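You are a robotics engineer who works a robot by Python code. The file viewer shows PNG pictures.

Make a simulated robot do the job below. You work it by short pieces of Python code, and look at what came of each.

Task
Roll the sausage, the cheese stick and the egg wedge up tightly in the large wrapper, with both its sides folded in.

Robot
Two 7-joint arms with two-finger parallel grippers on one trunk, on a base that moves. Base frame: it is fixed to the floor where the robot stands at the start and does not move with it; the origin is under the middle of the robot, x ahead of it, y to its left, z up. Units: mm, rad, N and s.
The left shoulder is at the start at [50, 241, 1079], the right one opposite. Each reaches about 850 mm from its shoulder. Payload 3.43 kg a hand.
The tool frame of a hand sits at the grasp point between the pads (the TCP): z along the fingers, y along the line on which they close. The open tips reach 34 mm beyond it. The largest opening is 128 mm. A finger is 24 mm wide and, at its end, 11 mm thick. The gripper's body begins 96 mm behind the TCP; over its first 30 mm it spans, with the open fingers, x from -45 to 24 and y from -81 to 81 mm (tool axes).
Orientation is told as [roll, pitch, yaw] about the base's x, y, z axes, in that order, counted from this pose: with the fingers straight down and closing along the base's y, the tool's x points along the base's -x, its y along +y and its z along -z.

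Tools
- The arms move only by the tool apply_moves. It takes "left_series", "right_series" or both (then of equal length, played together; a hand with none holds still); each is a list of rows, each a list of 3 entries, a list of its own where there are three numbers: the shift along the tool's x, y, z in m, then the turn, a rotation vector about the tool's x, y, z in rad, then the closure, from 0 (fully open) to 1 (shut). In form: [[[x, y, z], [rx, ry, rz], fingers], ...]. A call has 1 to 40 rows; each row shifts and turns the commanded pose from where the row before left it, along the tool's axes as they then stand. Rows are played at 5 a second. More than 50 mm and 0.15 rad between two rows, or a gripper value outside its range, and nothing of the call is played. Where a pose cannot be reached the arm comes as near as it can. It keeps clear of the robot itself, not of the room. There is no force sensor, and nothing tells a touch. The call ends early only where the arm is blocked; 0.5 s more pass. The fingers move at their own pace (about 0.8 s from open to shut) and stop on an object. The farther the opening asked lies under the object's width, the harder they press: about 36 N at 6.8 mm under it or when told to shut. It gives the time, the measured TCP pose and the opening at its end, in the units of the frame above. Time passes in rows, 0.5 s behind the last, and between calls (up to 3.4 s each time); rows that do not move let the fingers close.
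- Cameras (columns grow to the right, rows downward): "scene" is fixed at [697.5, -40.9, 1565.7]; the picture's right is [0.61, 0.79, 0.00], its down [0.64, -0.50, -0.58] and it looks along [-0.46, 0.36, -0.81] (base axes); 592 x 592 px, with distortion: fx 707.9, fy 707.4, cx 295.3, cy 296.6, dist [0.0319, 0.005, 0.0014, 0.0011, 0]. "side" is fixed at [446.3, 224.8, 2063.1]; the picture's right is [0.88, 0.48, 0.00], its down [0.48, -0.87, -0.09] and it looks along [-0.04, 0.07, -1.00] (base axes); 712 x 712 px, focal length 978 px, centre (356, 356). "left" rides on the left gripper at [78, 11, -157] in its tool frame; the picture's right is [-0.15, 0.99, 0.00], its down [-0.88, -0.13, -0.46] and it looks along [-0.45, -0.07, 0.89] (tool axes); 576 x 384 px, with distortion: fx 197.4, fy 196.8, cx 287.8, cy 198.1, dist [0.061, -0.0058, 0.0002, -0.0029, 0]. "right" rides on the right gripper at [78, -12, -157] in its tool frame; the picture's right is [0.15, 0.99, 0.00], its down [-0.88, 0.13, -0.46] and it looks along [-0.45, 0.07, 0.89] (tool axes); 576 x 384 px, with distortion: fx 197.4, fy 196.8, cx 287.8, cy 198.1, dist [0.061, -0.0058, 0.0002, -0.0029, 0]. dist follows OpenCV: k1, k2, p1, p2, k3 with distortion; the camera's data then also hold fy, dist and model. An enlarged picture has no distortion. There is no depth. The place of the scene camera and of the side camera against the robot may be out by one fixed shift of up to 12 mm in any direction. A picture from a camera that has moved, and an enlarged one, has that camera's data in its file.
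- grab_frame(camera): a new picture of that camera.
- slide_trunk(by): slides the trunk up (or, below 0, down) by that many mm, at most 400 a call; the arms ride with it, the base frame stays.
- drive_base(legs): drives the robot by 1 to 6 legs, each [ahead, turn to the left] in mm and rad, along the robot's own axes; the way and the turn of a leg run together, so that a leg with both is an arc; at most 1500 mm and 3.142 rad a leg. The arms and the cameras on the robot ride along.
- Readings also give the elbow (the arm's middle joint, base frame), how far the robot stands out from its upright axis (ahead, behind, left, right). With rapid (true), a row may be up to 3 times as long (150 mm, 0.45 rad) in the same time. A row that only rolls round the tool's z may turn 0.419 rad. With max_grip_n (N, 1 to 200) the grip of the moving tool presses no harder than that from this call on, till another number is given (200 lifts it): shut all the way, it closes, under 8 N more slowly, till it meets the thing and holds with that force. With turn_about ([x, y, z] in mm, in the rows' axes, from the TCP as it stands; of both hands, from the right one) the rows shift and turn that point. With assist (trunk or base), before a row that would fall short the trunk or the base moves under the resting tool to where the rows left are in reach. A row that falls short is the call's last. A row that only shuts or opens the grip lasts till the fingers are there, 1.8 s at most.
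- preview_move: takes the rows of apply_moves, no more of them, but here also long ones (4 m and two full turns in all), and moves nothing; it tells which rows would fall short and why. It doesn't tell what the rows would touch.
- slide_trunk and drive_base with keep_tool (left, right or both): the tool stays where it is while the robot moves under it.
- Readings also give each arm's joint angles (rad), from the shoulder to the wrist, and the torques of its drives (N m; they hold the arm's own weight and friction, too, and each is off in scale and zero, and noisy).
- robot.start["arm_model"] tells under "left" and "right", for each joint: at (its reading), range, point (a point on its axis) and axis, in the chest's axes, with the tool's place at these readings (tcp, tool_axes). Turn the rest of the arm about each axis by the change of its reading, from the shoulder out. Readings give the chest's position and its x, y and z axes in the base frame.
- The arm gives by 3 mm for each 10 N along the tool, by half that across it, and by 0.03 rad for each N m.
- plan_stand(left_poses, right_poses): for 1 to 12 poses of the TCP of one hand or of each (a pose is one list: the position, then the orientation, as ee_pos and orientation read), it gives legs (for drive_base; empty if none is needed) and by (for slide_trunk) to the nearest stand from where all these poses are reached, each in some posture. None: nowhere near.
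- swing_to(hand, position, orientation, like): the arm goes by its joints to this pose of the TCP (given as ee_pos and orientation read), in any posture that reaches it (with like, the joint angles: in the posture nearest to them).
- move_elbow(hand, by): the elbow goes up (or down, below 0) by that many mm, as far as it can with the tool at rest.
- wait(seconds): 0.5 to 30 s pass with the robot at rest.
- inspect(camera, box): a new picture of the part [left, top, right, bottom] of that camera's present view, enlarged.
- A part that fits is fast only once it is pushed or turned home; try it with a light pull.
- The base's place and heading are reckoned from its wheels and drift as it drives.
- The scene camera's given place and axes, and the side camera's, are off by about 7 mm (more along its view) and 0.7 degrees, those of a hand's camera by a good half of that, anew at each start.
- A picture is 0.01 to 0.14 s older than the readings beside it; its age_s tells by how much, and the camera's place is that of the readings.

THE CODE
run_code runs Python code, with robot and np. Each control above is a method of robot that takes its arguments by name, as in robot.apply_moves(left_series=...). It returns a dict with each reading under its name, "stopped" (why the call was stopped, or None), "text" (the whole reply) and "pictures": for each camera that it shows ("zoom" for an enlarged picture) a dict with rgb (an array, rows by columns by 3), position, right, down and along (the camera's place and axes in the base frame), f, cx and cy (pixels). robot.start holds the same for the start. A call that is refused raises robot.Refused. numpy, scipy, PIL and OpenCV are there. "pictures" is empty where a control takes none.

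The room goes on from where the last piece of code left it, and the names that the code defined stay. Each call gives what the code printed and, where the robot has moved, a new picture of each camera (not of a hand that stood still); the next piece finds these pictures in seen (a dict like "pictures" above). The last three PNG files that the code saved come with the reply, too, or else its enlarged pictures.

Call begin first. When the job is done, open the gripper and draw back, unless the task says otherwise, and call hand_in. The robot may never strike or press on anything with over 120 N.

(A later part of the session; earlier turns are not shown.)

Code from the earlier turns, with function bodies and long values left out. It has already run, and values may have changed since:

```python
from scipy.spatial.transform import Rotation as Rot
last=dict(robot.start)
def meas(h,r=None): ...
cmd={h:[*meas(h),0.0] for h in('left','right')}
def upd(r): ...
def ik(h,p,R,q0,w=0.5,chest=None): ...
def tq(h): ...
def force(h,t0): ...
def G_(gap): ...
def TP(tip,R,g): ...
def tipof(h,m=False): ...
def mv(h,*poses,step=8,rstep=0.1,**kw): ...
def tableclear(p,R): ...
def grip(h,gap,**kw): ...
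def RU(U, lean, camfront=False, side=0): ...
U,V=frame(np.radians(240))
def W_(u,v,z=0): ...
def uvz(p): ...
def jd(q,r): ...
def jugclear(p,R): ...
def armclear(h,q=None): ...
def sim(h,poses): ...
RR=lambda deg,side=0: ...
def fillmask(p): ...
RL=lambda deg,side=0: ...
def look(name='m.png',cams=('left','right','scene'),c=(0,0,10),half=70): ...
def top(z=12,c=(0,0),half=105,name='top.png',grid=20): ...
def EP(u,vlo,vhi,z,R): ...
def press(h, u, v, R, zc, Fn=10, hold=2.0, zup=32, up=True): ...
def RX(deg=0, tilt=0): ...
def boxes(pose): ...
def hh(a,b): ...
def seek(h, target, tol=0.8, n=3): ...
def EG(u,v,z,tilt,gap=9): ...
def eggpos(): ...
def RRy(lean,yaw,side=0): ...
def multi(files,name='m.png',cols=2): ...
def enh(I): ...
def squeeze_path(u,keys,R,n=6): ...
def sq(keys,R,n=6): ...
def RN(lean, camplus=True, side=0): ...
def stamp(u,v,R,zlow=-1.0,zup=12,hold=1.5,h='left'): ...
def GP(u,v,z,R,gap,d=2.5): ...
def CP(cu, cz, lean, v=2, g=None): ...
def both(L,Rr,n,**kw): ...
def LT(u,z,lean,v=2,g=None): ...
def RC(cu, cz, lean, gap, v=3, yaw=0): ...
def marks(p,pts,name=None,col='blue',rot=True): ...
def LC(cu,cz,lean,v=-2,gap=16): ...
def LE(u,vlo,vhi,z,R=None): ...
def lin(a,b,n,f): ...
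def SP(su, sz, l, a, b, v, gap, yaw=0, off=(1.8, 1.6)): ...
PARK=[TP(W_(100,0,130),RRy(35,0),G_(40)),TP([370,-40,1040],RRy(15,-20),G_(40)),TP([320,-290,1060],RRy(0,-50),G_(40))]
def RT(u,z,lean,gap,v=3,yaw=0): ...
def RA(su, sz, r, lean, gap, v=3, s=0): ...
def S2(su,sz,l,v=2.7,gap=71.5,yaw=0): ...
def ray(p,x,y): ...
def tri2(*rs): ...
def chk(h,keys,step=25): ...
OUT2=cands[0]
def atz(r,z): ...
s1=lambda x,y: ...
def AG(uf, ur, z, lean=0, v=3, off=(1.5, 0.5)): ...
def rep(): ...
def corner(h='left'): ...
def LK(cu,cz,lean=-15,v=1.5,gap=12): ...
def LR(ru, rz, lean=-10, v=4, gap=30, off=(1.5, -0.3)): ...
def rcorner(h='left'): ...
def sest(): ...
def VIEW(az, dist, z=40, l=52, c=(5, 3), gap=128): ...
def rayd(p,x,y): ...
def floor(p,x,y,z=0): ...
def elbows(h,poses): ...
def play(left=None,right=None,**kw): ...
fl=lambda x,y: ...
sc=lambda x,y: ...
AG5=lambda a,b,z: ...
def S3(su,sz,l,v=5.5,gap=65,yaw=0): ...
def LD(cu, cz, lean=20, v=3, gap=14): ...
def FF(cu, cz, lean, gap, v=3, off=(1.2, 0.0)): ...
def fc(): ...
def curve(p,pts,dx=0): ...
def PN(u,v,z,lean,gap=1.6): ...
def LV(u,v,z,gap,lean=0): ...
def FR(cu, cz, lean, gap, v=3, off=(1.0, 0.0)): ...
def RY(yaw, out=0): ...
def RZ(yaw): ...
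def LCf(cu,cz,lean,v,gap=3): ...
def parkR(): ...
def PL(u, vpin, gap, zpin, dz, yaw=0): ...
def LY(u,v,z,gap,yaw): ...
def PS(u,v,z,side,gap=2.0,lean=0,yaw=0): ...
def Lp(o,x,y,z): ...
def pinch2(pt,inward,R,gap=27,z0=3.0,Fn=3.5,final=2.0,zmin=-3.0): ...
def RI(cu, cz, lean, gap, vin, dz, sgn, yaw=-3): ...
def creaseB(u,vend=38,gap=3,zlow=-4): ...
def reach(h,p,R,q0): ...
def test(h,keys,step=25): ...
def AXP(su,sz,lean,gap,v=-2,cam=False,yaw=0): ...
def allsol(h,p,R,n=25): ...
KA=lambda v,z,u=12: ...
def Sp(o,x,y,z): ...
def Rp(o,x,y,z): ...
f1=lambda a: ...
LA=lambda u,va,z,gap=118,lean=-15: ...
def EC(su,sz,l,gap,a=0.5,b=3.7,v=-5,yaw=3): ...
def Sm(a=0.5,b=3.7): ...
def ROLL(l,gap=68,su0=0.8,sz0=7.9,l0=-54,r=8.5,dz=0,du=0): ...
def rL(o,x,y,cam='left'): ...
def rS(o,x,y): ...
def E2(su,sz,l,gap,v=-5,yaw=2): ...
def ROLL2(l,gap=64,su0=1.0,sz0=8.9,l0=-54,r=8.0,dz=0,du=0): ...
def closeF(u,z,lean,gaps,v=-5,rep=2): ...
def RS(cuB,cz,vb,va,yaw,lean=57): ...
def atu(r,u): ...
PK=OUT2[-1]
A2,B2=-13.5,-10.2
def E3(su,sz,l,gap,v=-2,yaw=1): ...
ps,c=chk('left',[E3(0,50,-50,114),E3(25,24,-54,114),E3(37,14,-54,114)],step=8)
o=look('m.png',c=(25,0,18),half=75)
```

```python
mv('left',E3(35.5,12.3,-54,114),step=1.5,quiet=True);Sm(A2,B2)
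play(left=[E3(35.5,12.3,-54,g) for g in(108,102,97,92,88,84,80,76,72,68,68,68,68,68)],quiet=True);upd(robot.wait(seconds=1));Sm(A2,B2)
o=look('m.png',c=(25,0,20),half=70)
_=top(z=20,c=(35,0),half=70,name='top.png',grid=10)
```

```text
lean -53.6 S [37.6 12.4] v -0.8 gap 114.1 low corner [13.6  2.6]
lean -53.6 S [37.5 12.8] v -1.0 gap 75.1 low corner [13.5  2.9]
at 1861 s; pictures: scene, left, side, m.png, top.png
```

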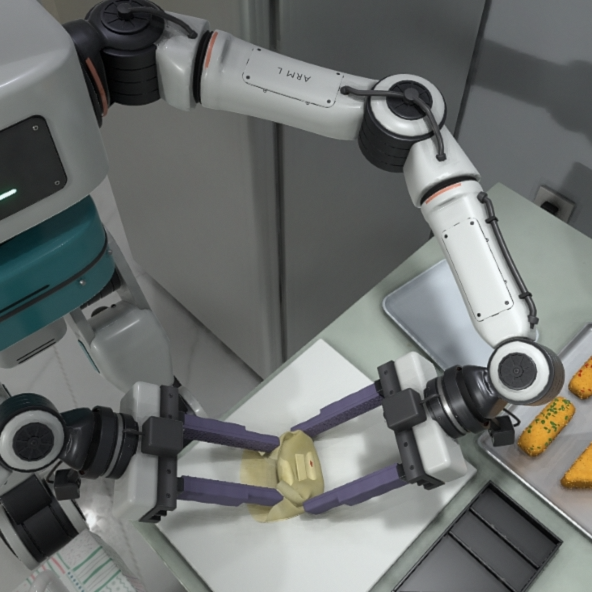

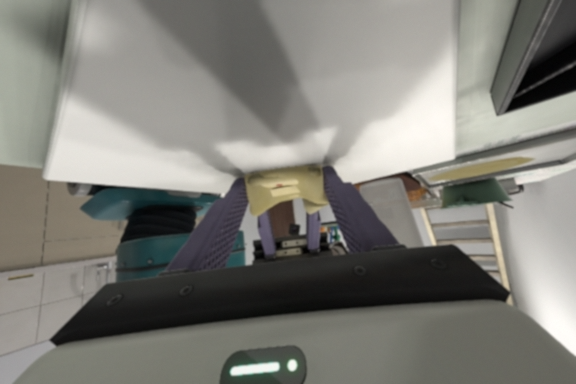

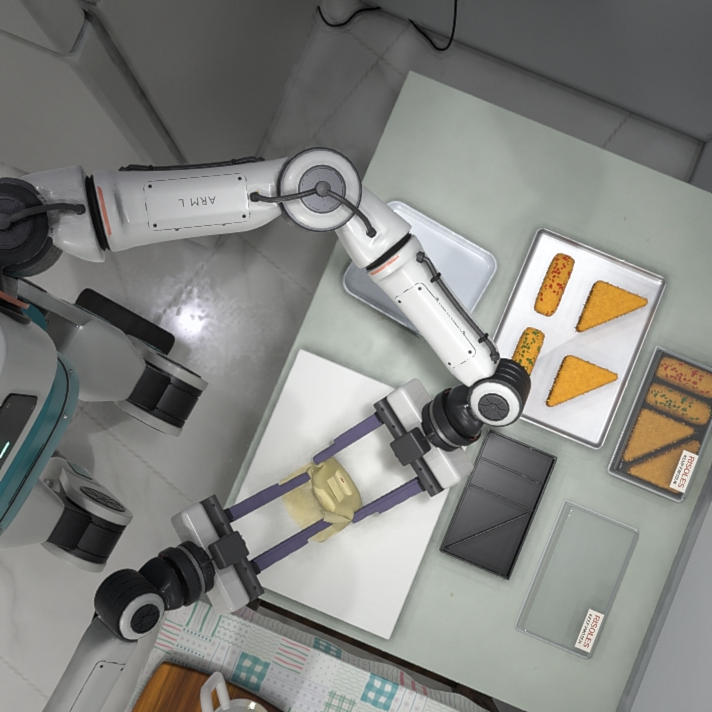

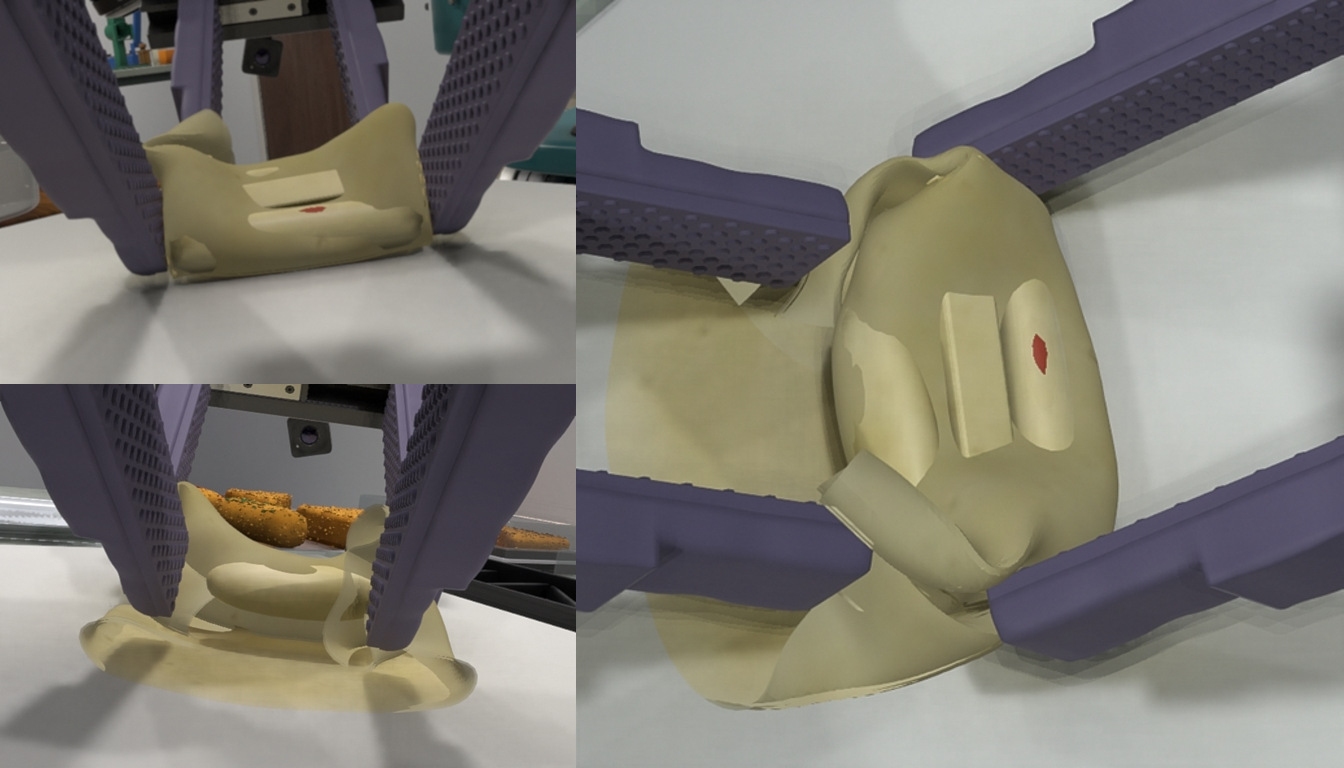

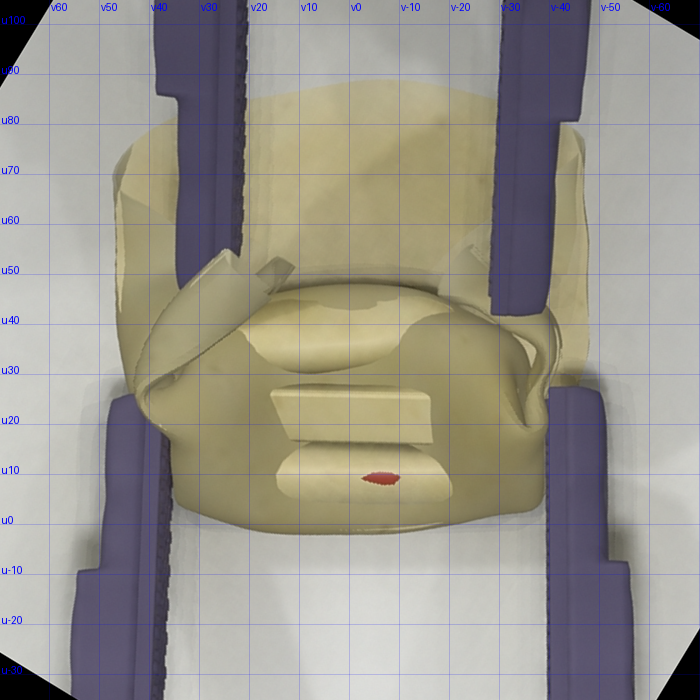

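```python
D=-40*U-10*V;n=16
L0,R0=cmd['left'],cmd['right']
ks=[(L0[0]+D*(i+1)/n+[0,0,0.5],L0[1],L0[2]) for i in range(n)];rs=[(R0[0]+D*(i+1)/n,R0[1],R0[2]) for i in range(n)]
print(sim('left',ks),sim('right',rs),tableclear(*ks[-1][:2]))
play(left=ks,right=rs,quiet=True);Sm(A2,B2);print(uvz(tipof('right',True))-uvz(tipof('right')))
o=look('m.png',c=(-15,-10,20),half=70)
_=top(z=20,c=(-5,-10),half=70,name='top.png',grid=10)
```

```text
(407, array([ 1.4 ,  0.71, -1.69,  0.9 ,  2.49, -1.66, -1.96]), 0.0, array([ 294.,  427., 1036.])) (43, array([ 1.14,  0.31, -1.56,  1.89, -2.69,  0.81, -2.28]), 0.0, array([ 324., -316.,  955.])) 28.17407296931799
Traceback (most recent call last):
  File "code30", line 21, in play
    return _play2(left=left,right=right,**kw)
  File "code7", line 36, in play
    bad=[h for h in D if np.linalg.norm(meas(h)[0]-cmd[h][0])>tol]
                                        ~~~~^^^
  File "code3", line 10, in meas
    return np.array(r[h+'_ee_pos'],float),rpy2R(r[h+'_orientation'])
                                          ~~~~~^^^^^^^^^^^^^^^^^^^^^
  File "code3", line 5, in rpy2R
    def rpy2R(o): return Rot.from_euler('xyz',o).as_matrix()@R0
                         ~~~~~~~~~~~~~~~~~~~~~~~~~~~~~~~~~~~^~~
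ValueError: setting an array element with a sequence. The requested array has an inhomogeneous shape after 1 dimensions. The detected shape was (3,) + inhomogeneous part.
at 1865 s; pictures: scene, right, left, side
```

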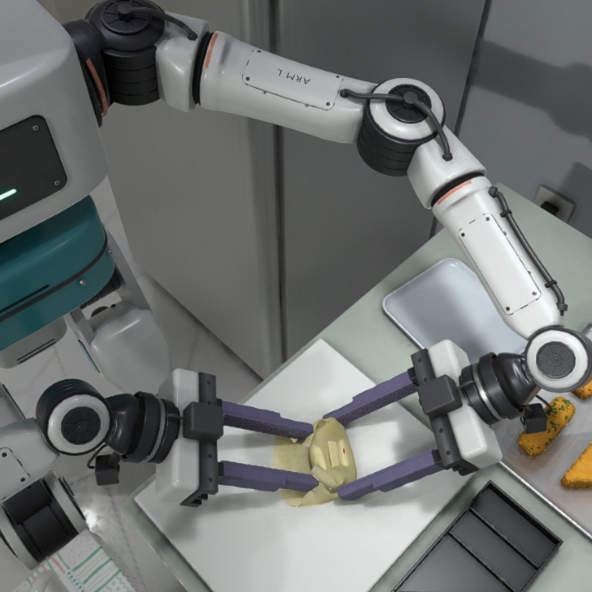

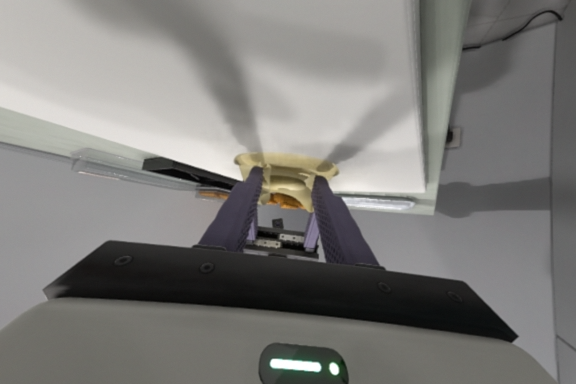

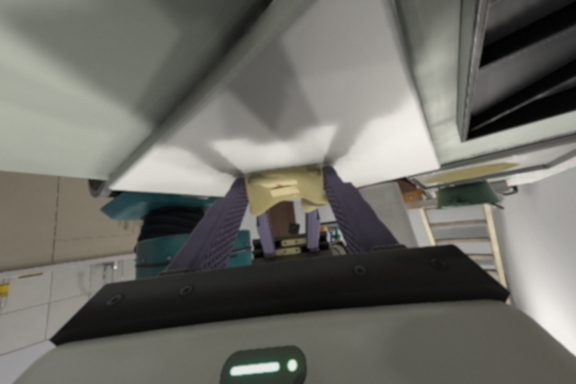

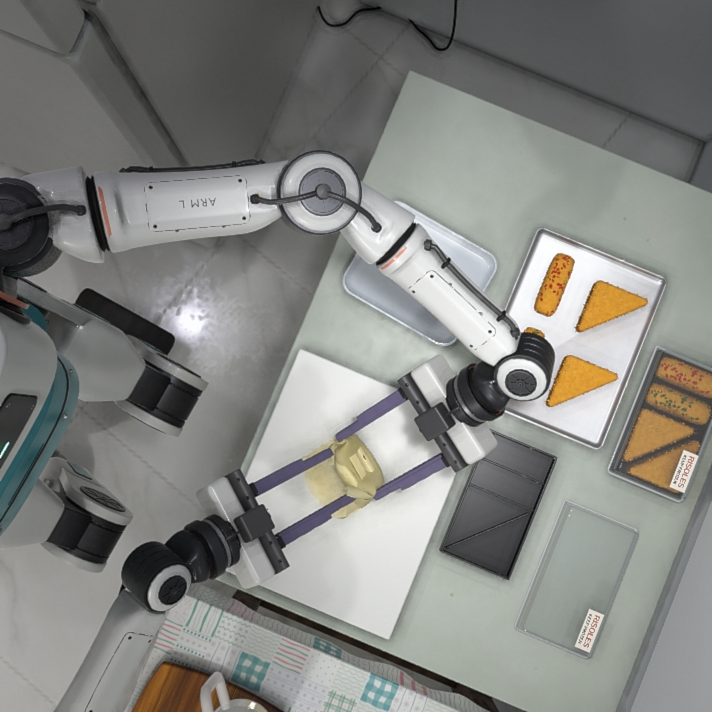

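```python
R0=np.diag([-1.,1,-1])
for h in('left','right'):
    p,R=meas(h);print(h,uvz(tipof(h)).round(1),uvz(tipof(h,True)).round(1),np.degrees(np.linalg.norm(Rot.from_matrix(R@cmd[h][1].T).as_rotvec())).round(2))
o=look('m.png',c=(-15,-10,20),half=70)
_=top(z=20,c=(-5,-10),half=70,name='top.png',grid=10)
```

```text
left [-21.9 -12.   10.5] [-19.6 -11.3  12.4] 0.36
right [  5.9 -12.6  13.6] [  8.5 -13.4  17.2] 0.42
at 1865 s; pictures: m.png, top.png
```

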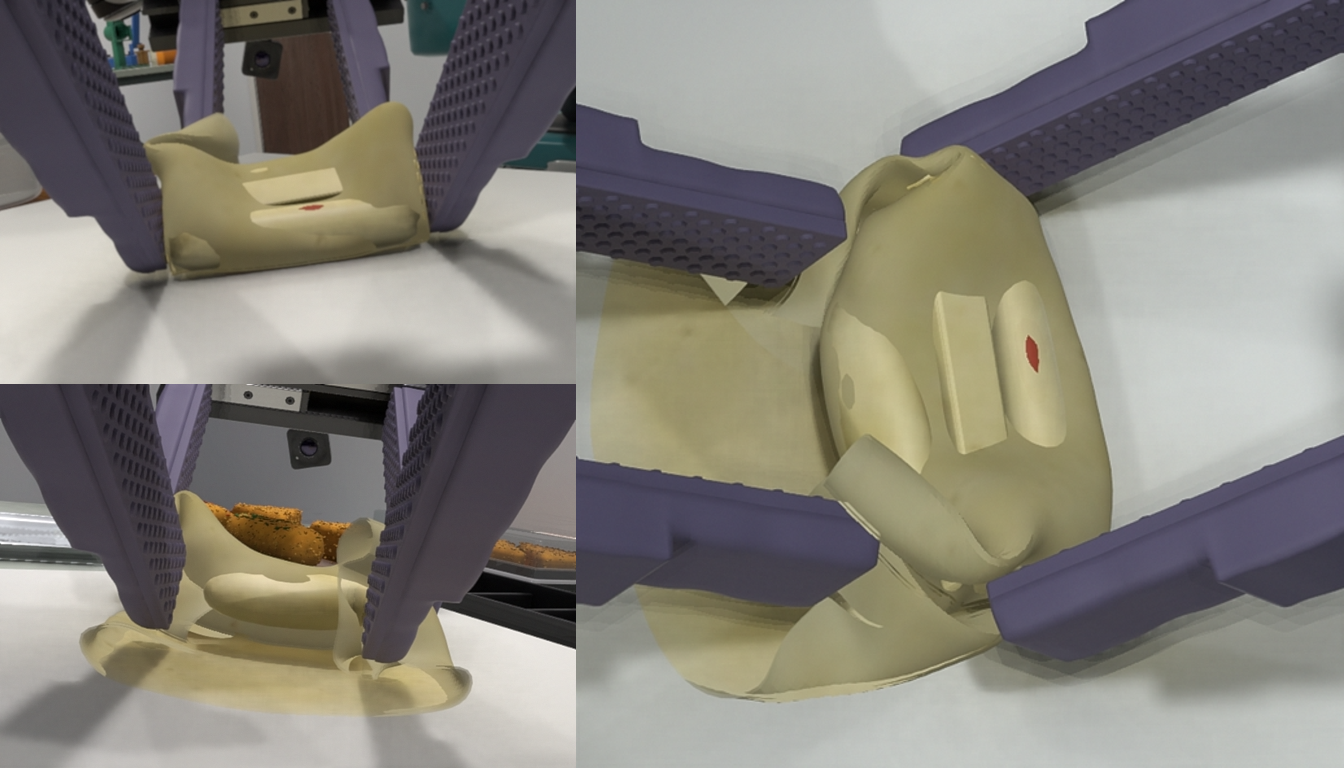

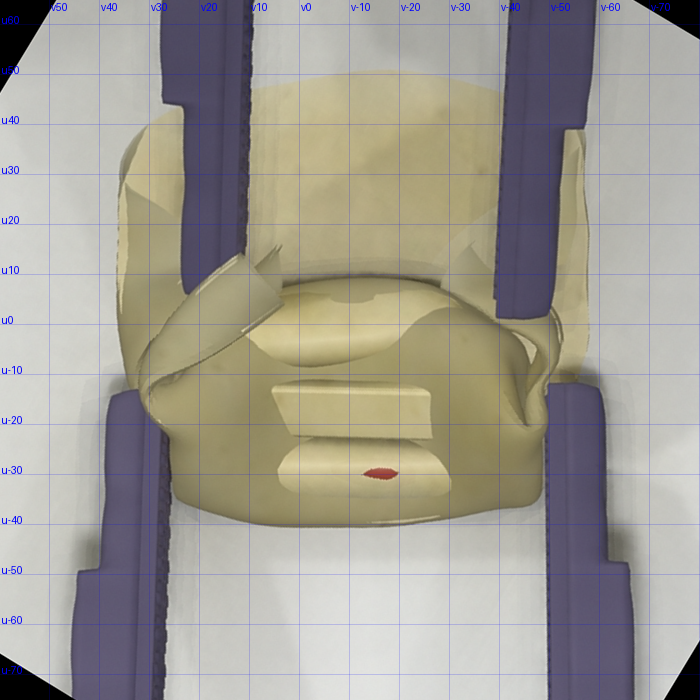

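```python
mv('right',RS(24,9,14,-38,-3),RS(40,20,16,-39,-3),RS(40,50,16.5,-39,-2),step=4,quiet=True)
o=look('m.png',c=(-5,-10,22),half=70)
_=top(z=25,c=(-5,-10),half=70,name='top.png',grid=10)
```

```text
at 1869 s; pictures: scene, right, side, m.png, top.png
```

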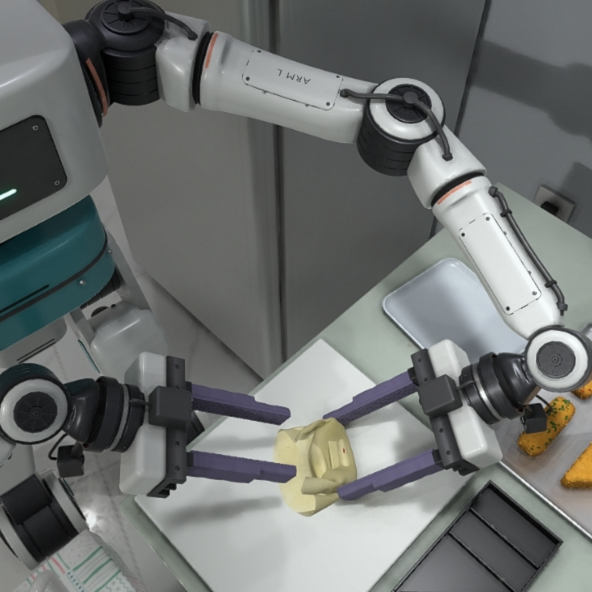

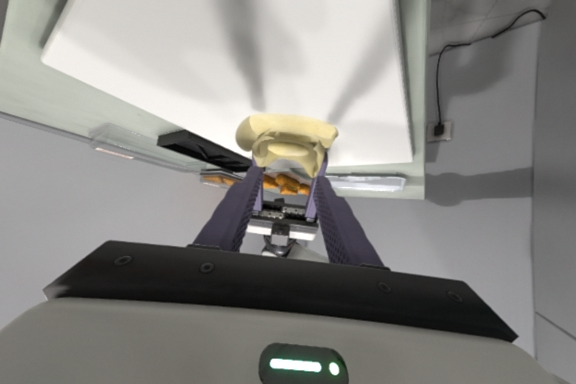

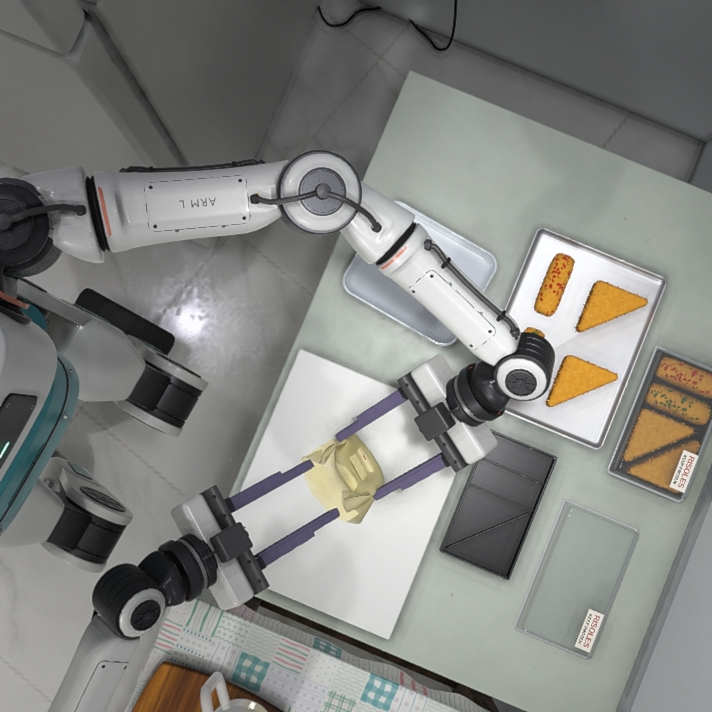

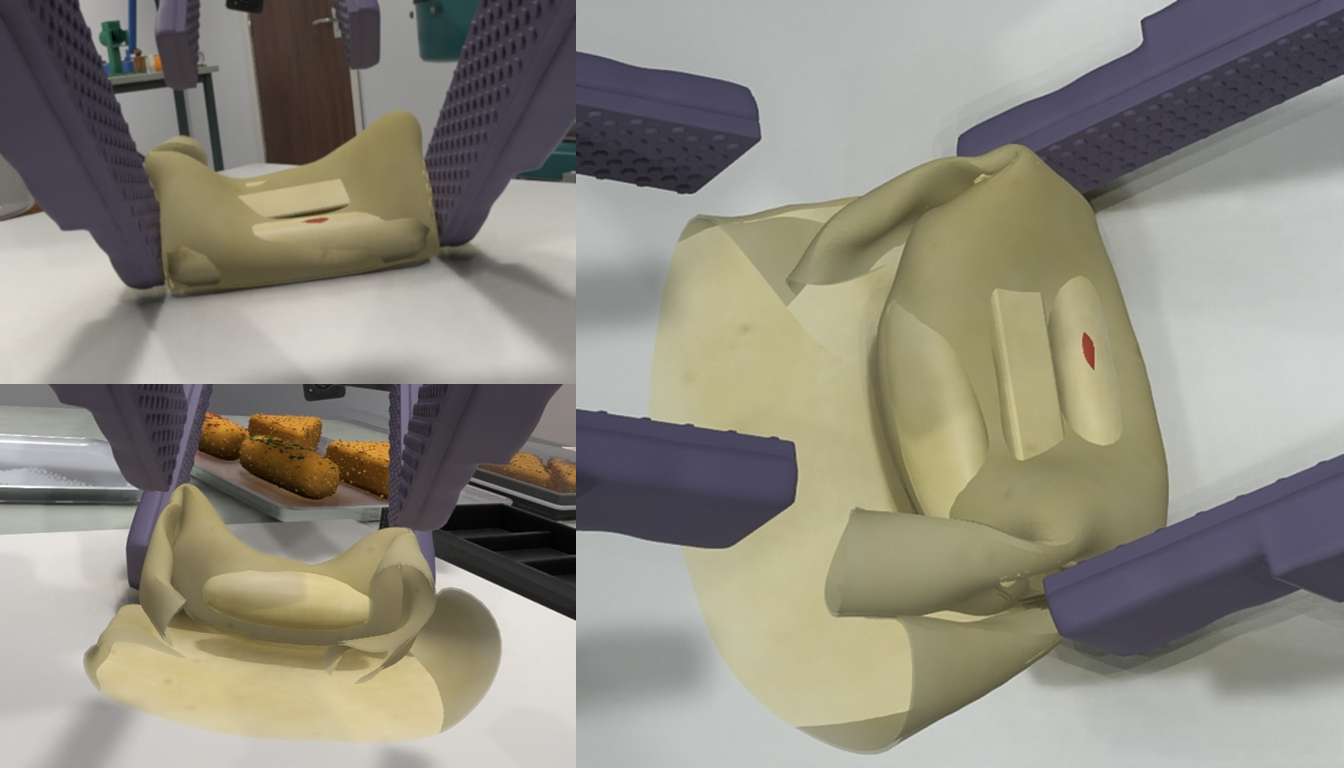

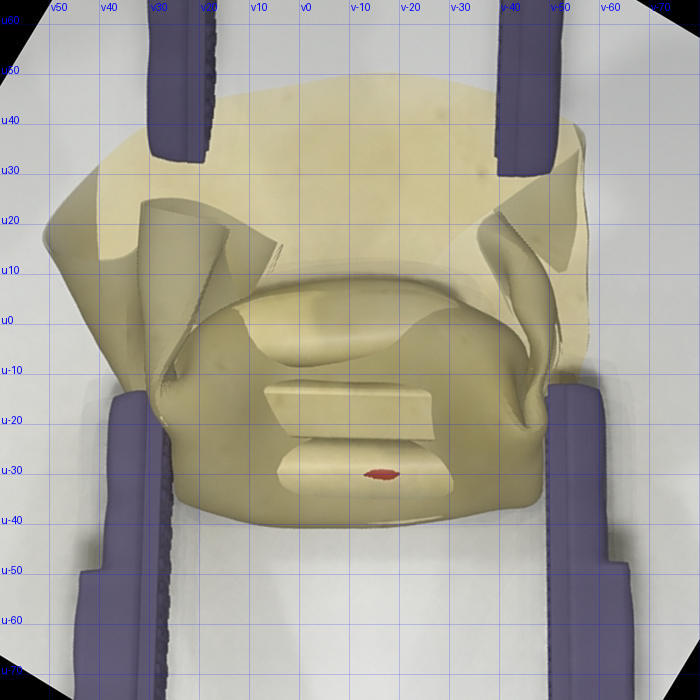

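```python
keys=[RS(-4,48,20,-40,-2),RS(-2,36,19,-40,-2),RS(2,25,15,-37,-2),RS(9,10,10,-32,-2)]
ps,c=chk('right',keys[:1],step=6);print(c)
play(right=ps,quiet=True)
ps,c=chk('right',keys[1:],step=2.5);print(c)
play(right=ps,quiet=True);print((uvz(tipof('right',True))-uvz(tipof('right'))).round(1))
o=look('m.png',c=(-5,-10,20),half=70)
_=top(z=15,c=(-5,-10),half=70,name='top.png',grid=10)
```

```text
(39, 27, 59, 65)
(36, 13, 59, 27)
[ 1.5 -1.8  4. ]
at 1875 s; pictures: scene, right, side, m.png, top.png
```

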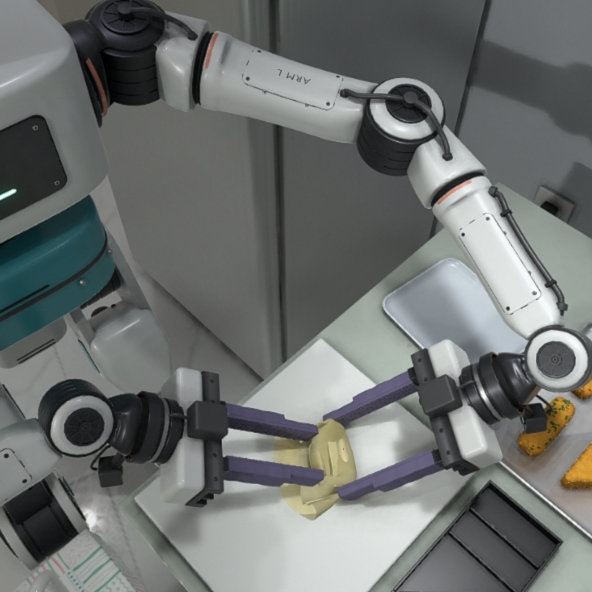

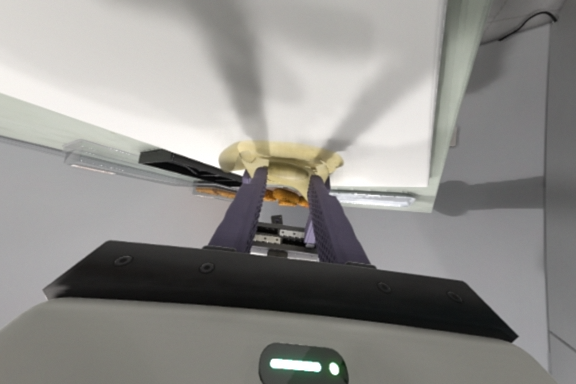

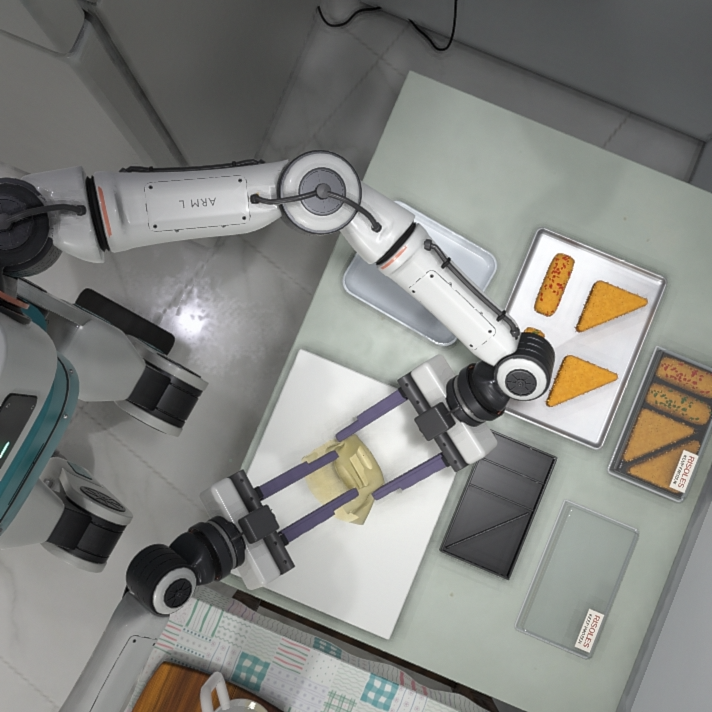

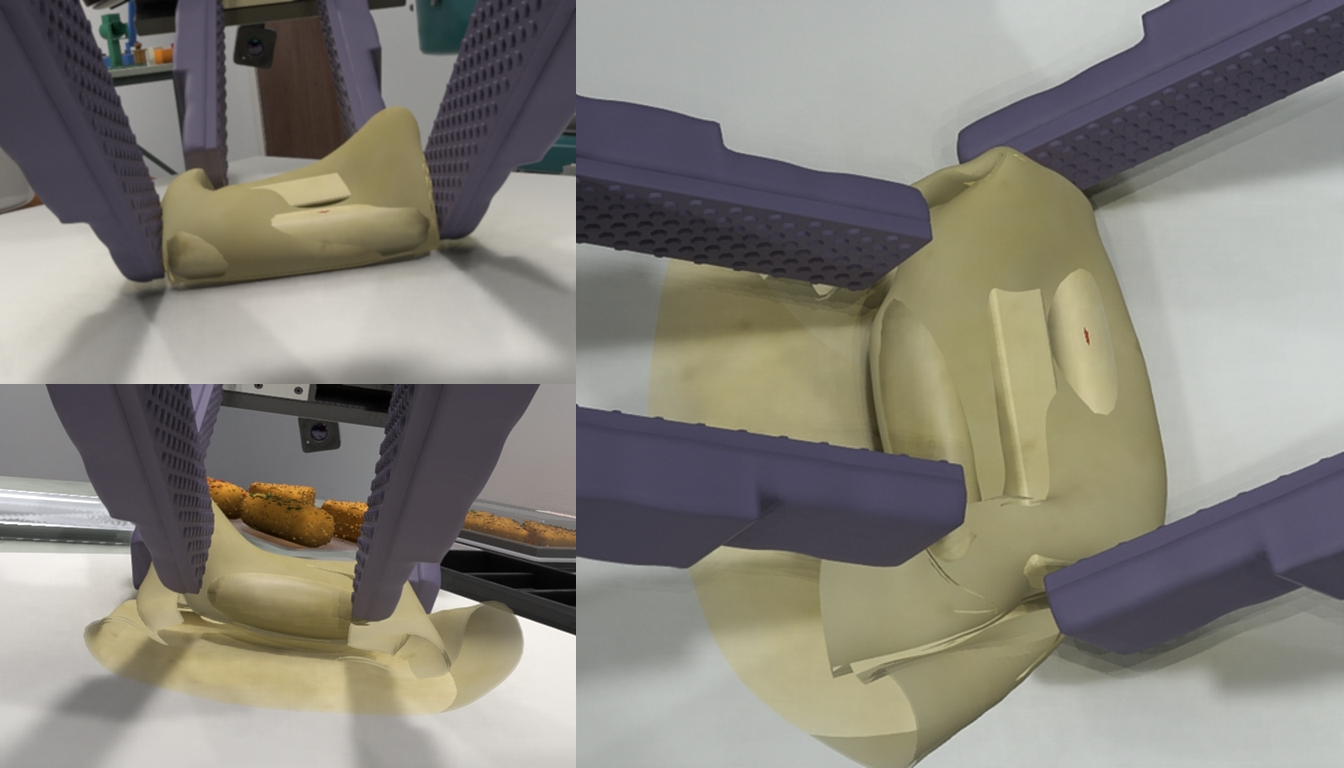

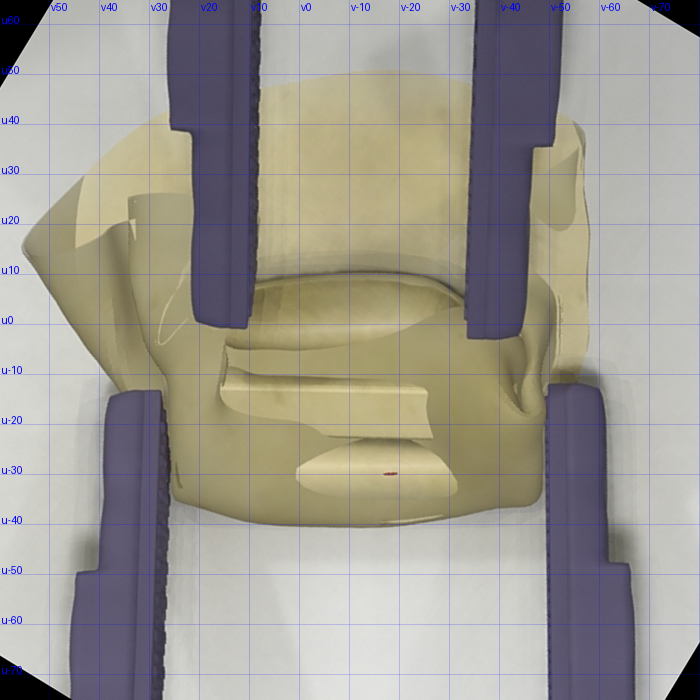

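```python
ps,c=chk('right',[RS(14,22,10,-32,-2),RS(26,42,12,-34,-2),RS(22,40,62,-62,-2),RS(18,0,62,-62,-2)],step=5);print(c)
play(right=ps,quiet=True);grip('right',124)
ks=[RS(18,0+0.3*i,62-2.7*i,-62+0.3*i,-2) for i in range(1,11)]+[RS(18+0.2*i,3+4*min(1,i/4),35-2.3*i,-59+2.1*i,-2) for i in range(1,11)]
play(right=ks+ks[-1:]*2,quiet=True);print(last['right_finger_gap'])
mv('right',RS(20,2,12,-38,-2),step=2,quiet=True);print((uvz(tipof('right',True))-uvz(tipof('right'))).round(1))
o=look('m.png',c=(-5,-10,20),half=70)
_=top(z=12,c=(-5,-10),half=70,name='top.png',grid=10)
```

```text
(34, 15, 47, 17)
right gap 123.8
53.1
[ 1.9 -1.9  2.5]
at 1886 s; pictures: scene, right, side, m.png, top.png
```

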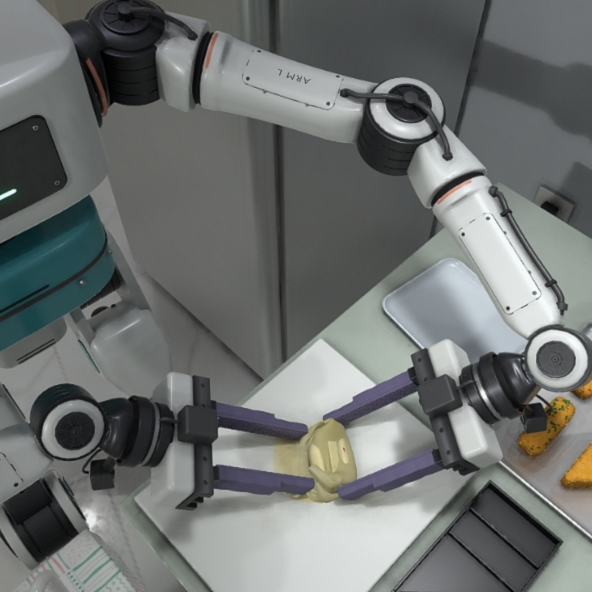

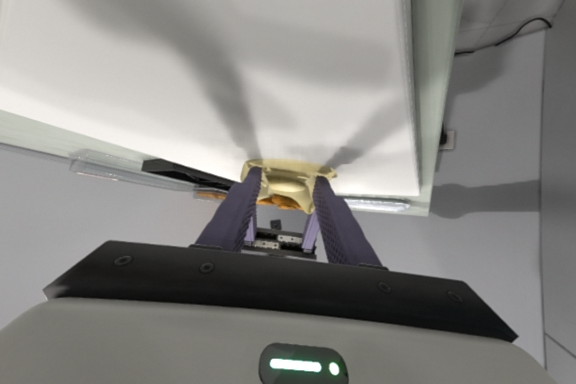

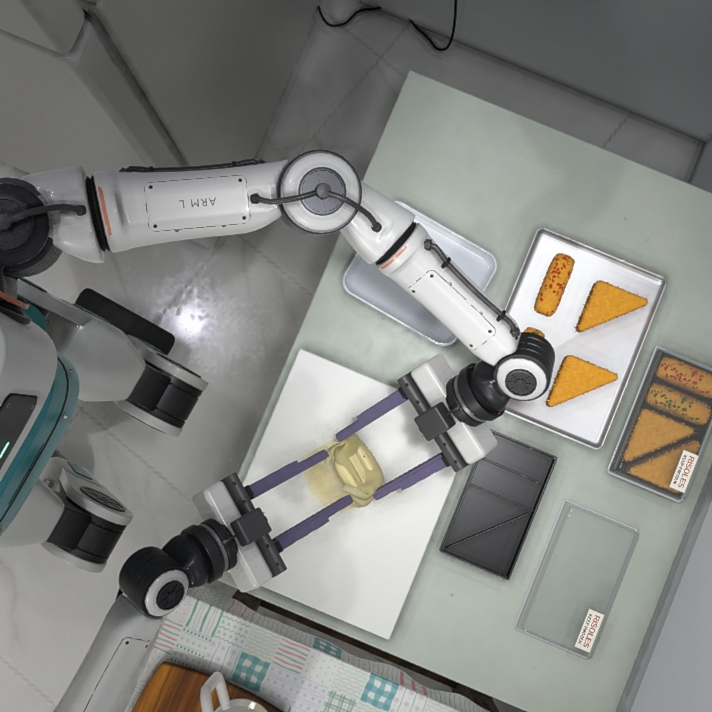

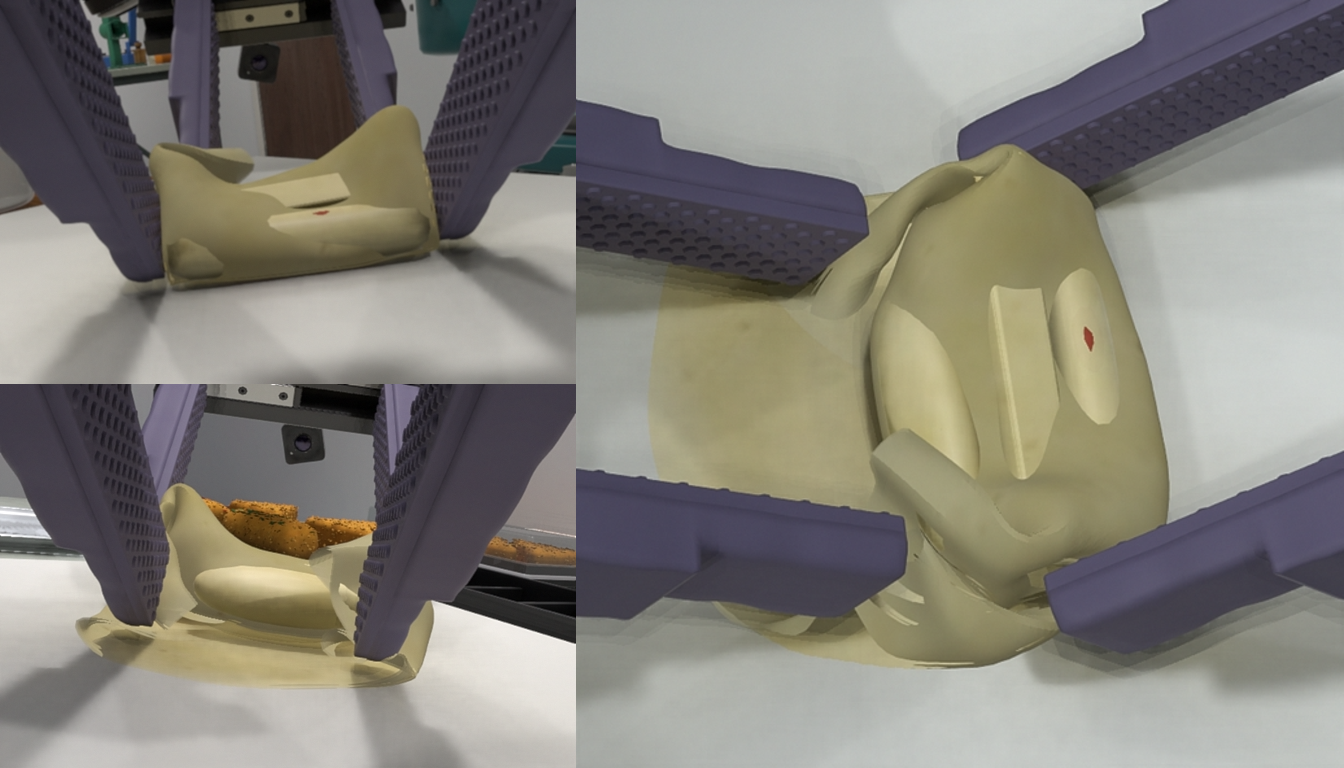

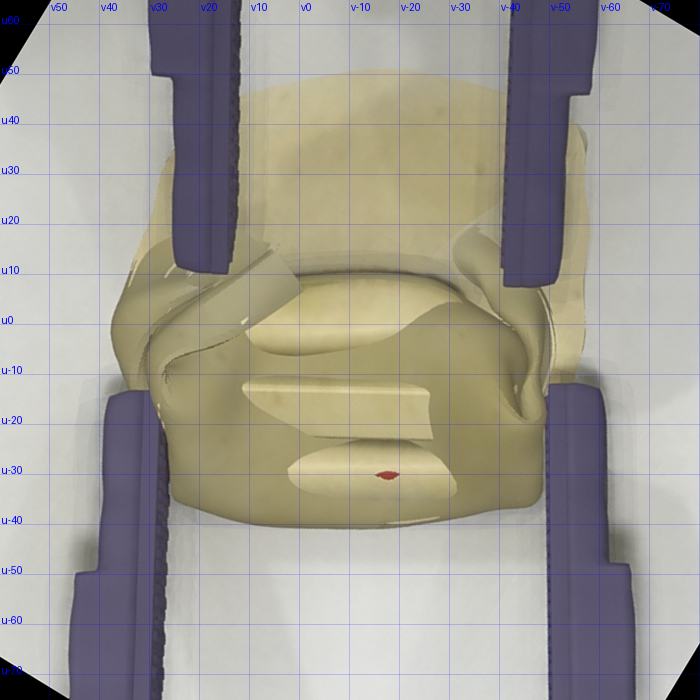

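```python
def rpress(cu,vb,va,z0=2.0,zmin=-4.0,Fn=5,hold=3):
    mv('right',RS(cu,z0+1,vb,va,-2,lean=55),step=2,quiet=True);t0=tq('right');z=z0-1
    while z>=zmin:
        mv('right',RS(cu,z,vb,va,-2,lean=55),step=2,quiet=True);F=force('right',t0)
        print(z,(uvz(tipof('right',True))-uvz(tipof('right'))).round(1),F.round(1))
        if F[2]<-Fn: break
        z-=1
    upd(robot.wait(seconds=hold))
rpress(19,19,-45)
o=look('m.png',c=(5,-10,15),half=70)
_=top(z=8,c=(5,-10),half=70,name='top.png',grid=10)
```

```text
1.0 [ 0.7 -0.8  2.8] [-1.2 -2.2  0.3]
0.0 [ 0.2 -0.3  2.4] [ 0.1 -0.5 -0.7]
-1.0 [ 0.2 -0.4  3.4] [-0.9 -1.9 -1.5]
-2.0 [ 0.1 -0.4  4.3] [-0.6 -1.  -3.6]
-3.0 [ 0.1 -0.5  5.3] [-0.6 -0.4 -5.3]
at 1892 s; pictures: scene, right, side, m.png, top.png
```

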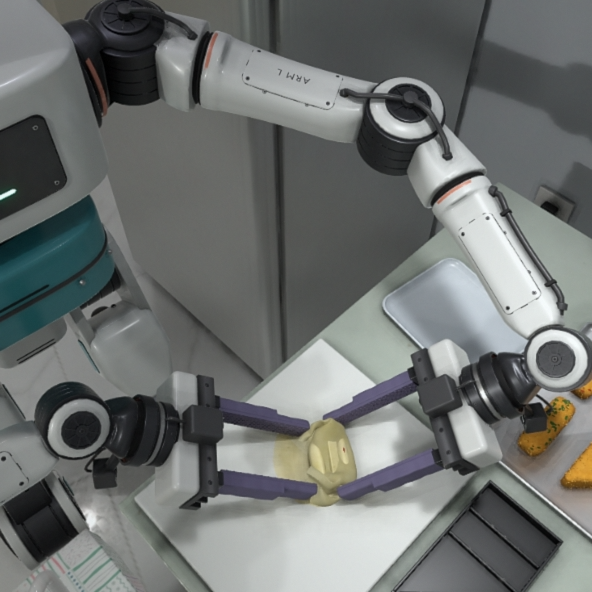

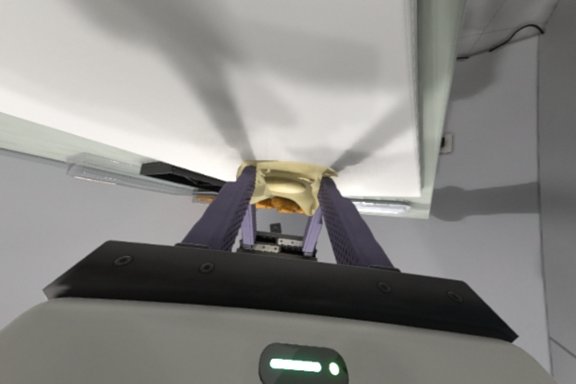

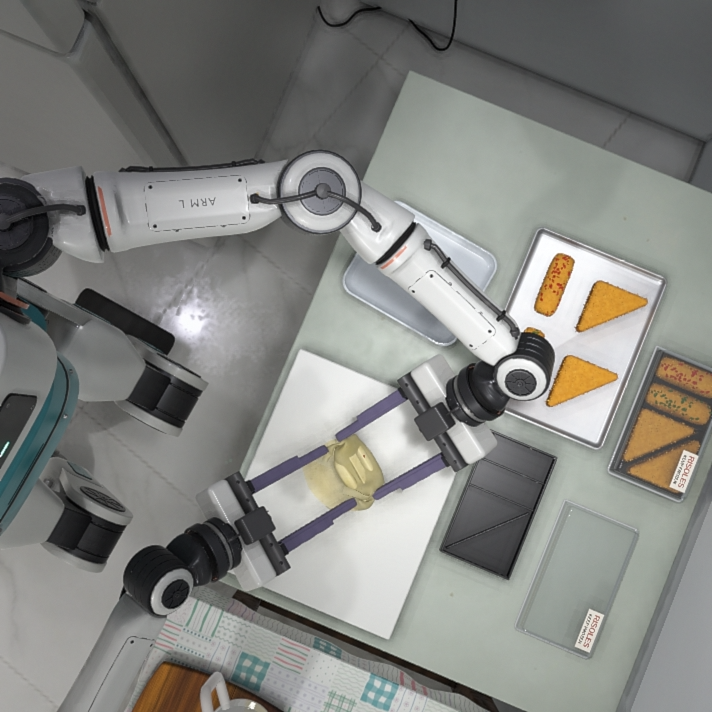

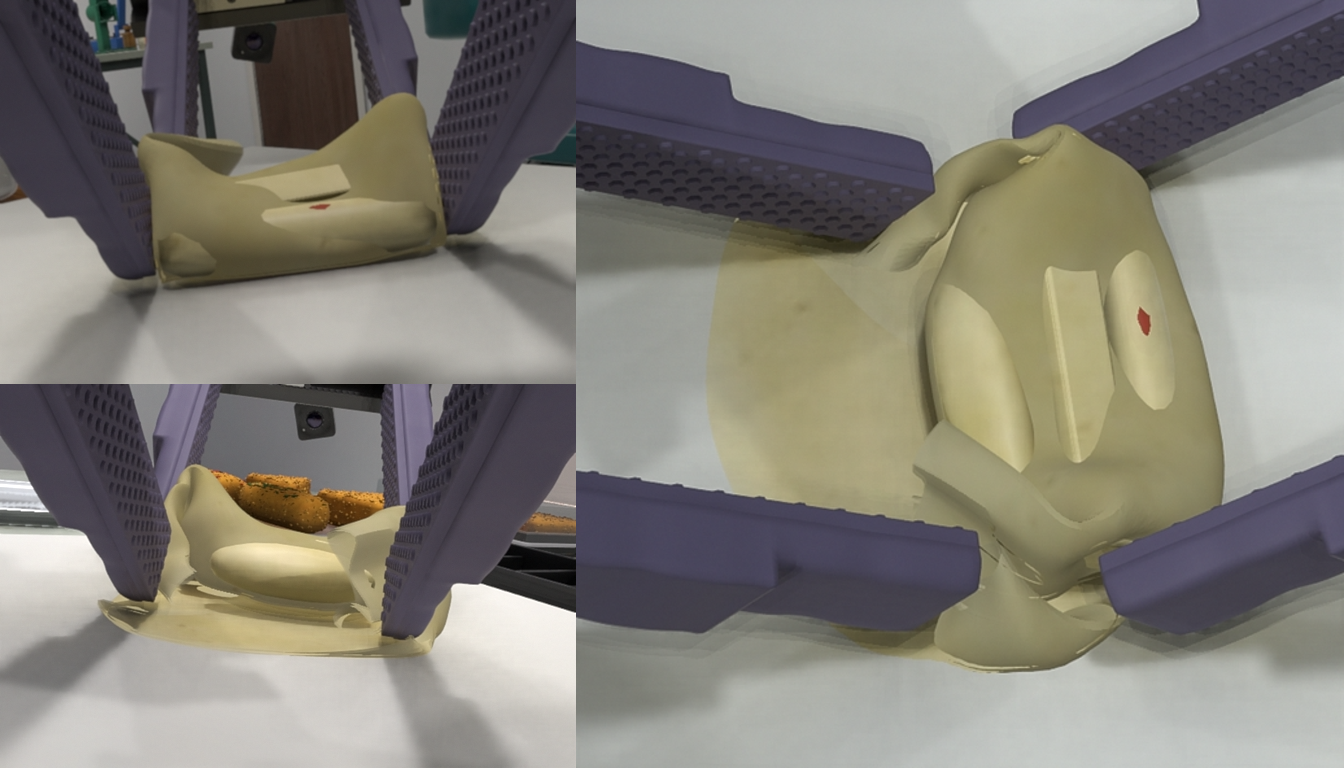

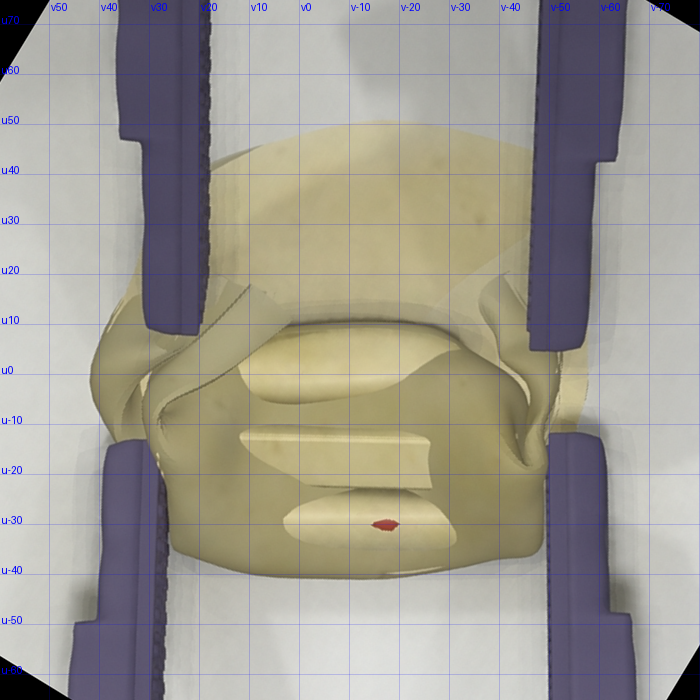

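```python
mv('right',RS(19,3,19,-45,-2,lean=55),RS(27,3,17,-45,-2,lean=55),step=2,quiet=True)
rpress(27,18,-45)
mv('right',RS(28,6,18,-45,-2,lean=55),RS(34,22,18,-45,-2,lean=55),step=3,quiet=True);upd(robot.wait(seconds=1))
o=look('m.png',c=(5,-10,15),half=70)
_=top(z=8,c=(5,-10),half=70,name='top.png',grid=10)
```

```text
1.0 [3.9 0.4 3.1] [-0.1  0.6 -1. ]
0.0 [3.8 0.3 3.7] [-0.4 -0.  -1.8]
-1.0 [ 1.1 -1.1  4.5] [-0.5  1.2 -2.6]
-2.0 [ 1.3 -0.9  5.3] [ 0.7  1.1 -5.2]
at 1903 s; pictures: scene, right, side, m.png, top.png
```

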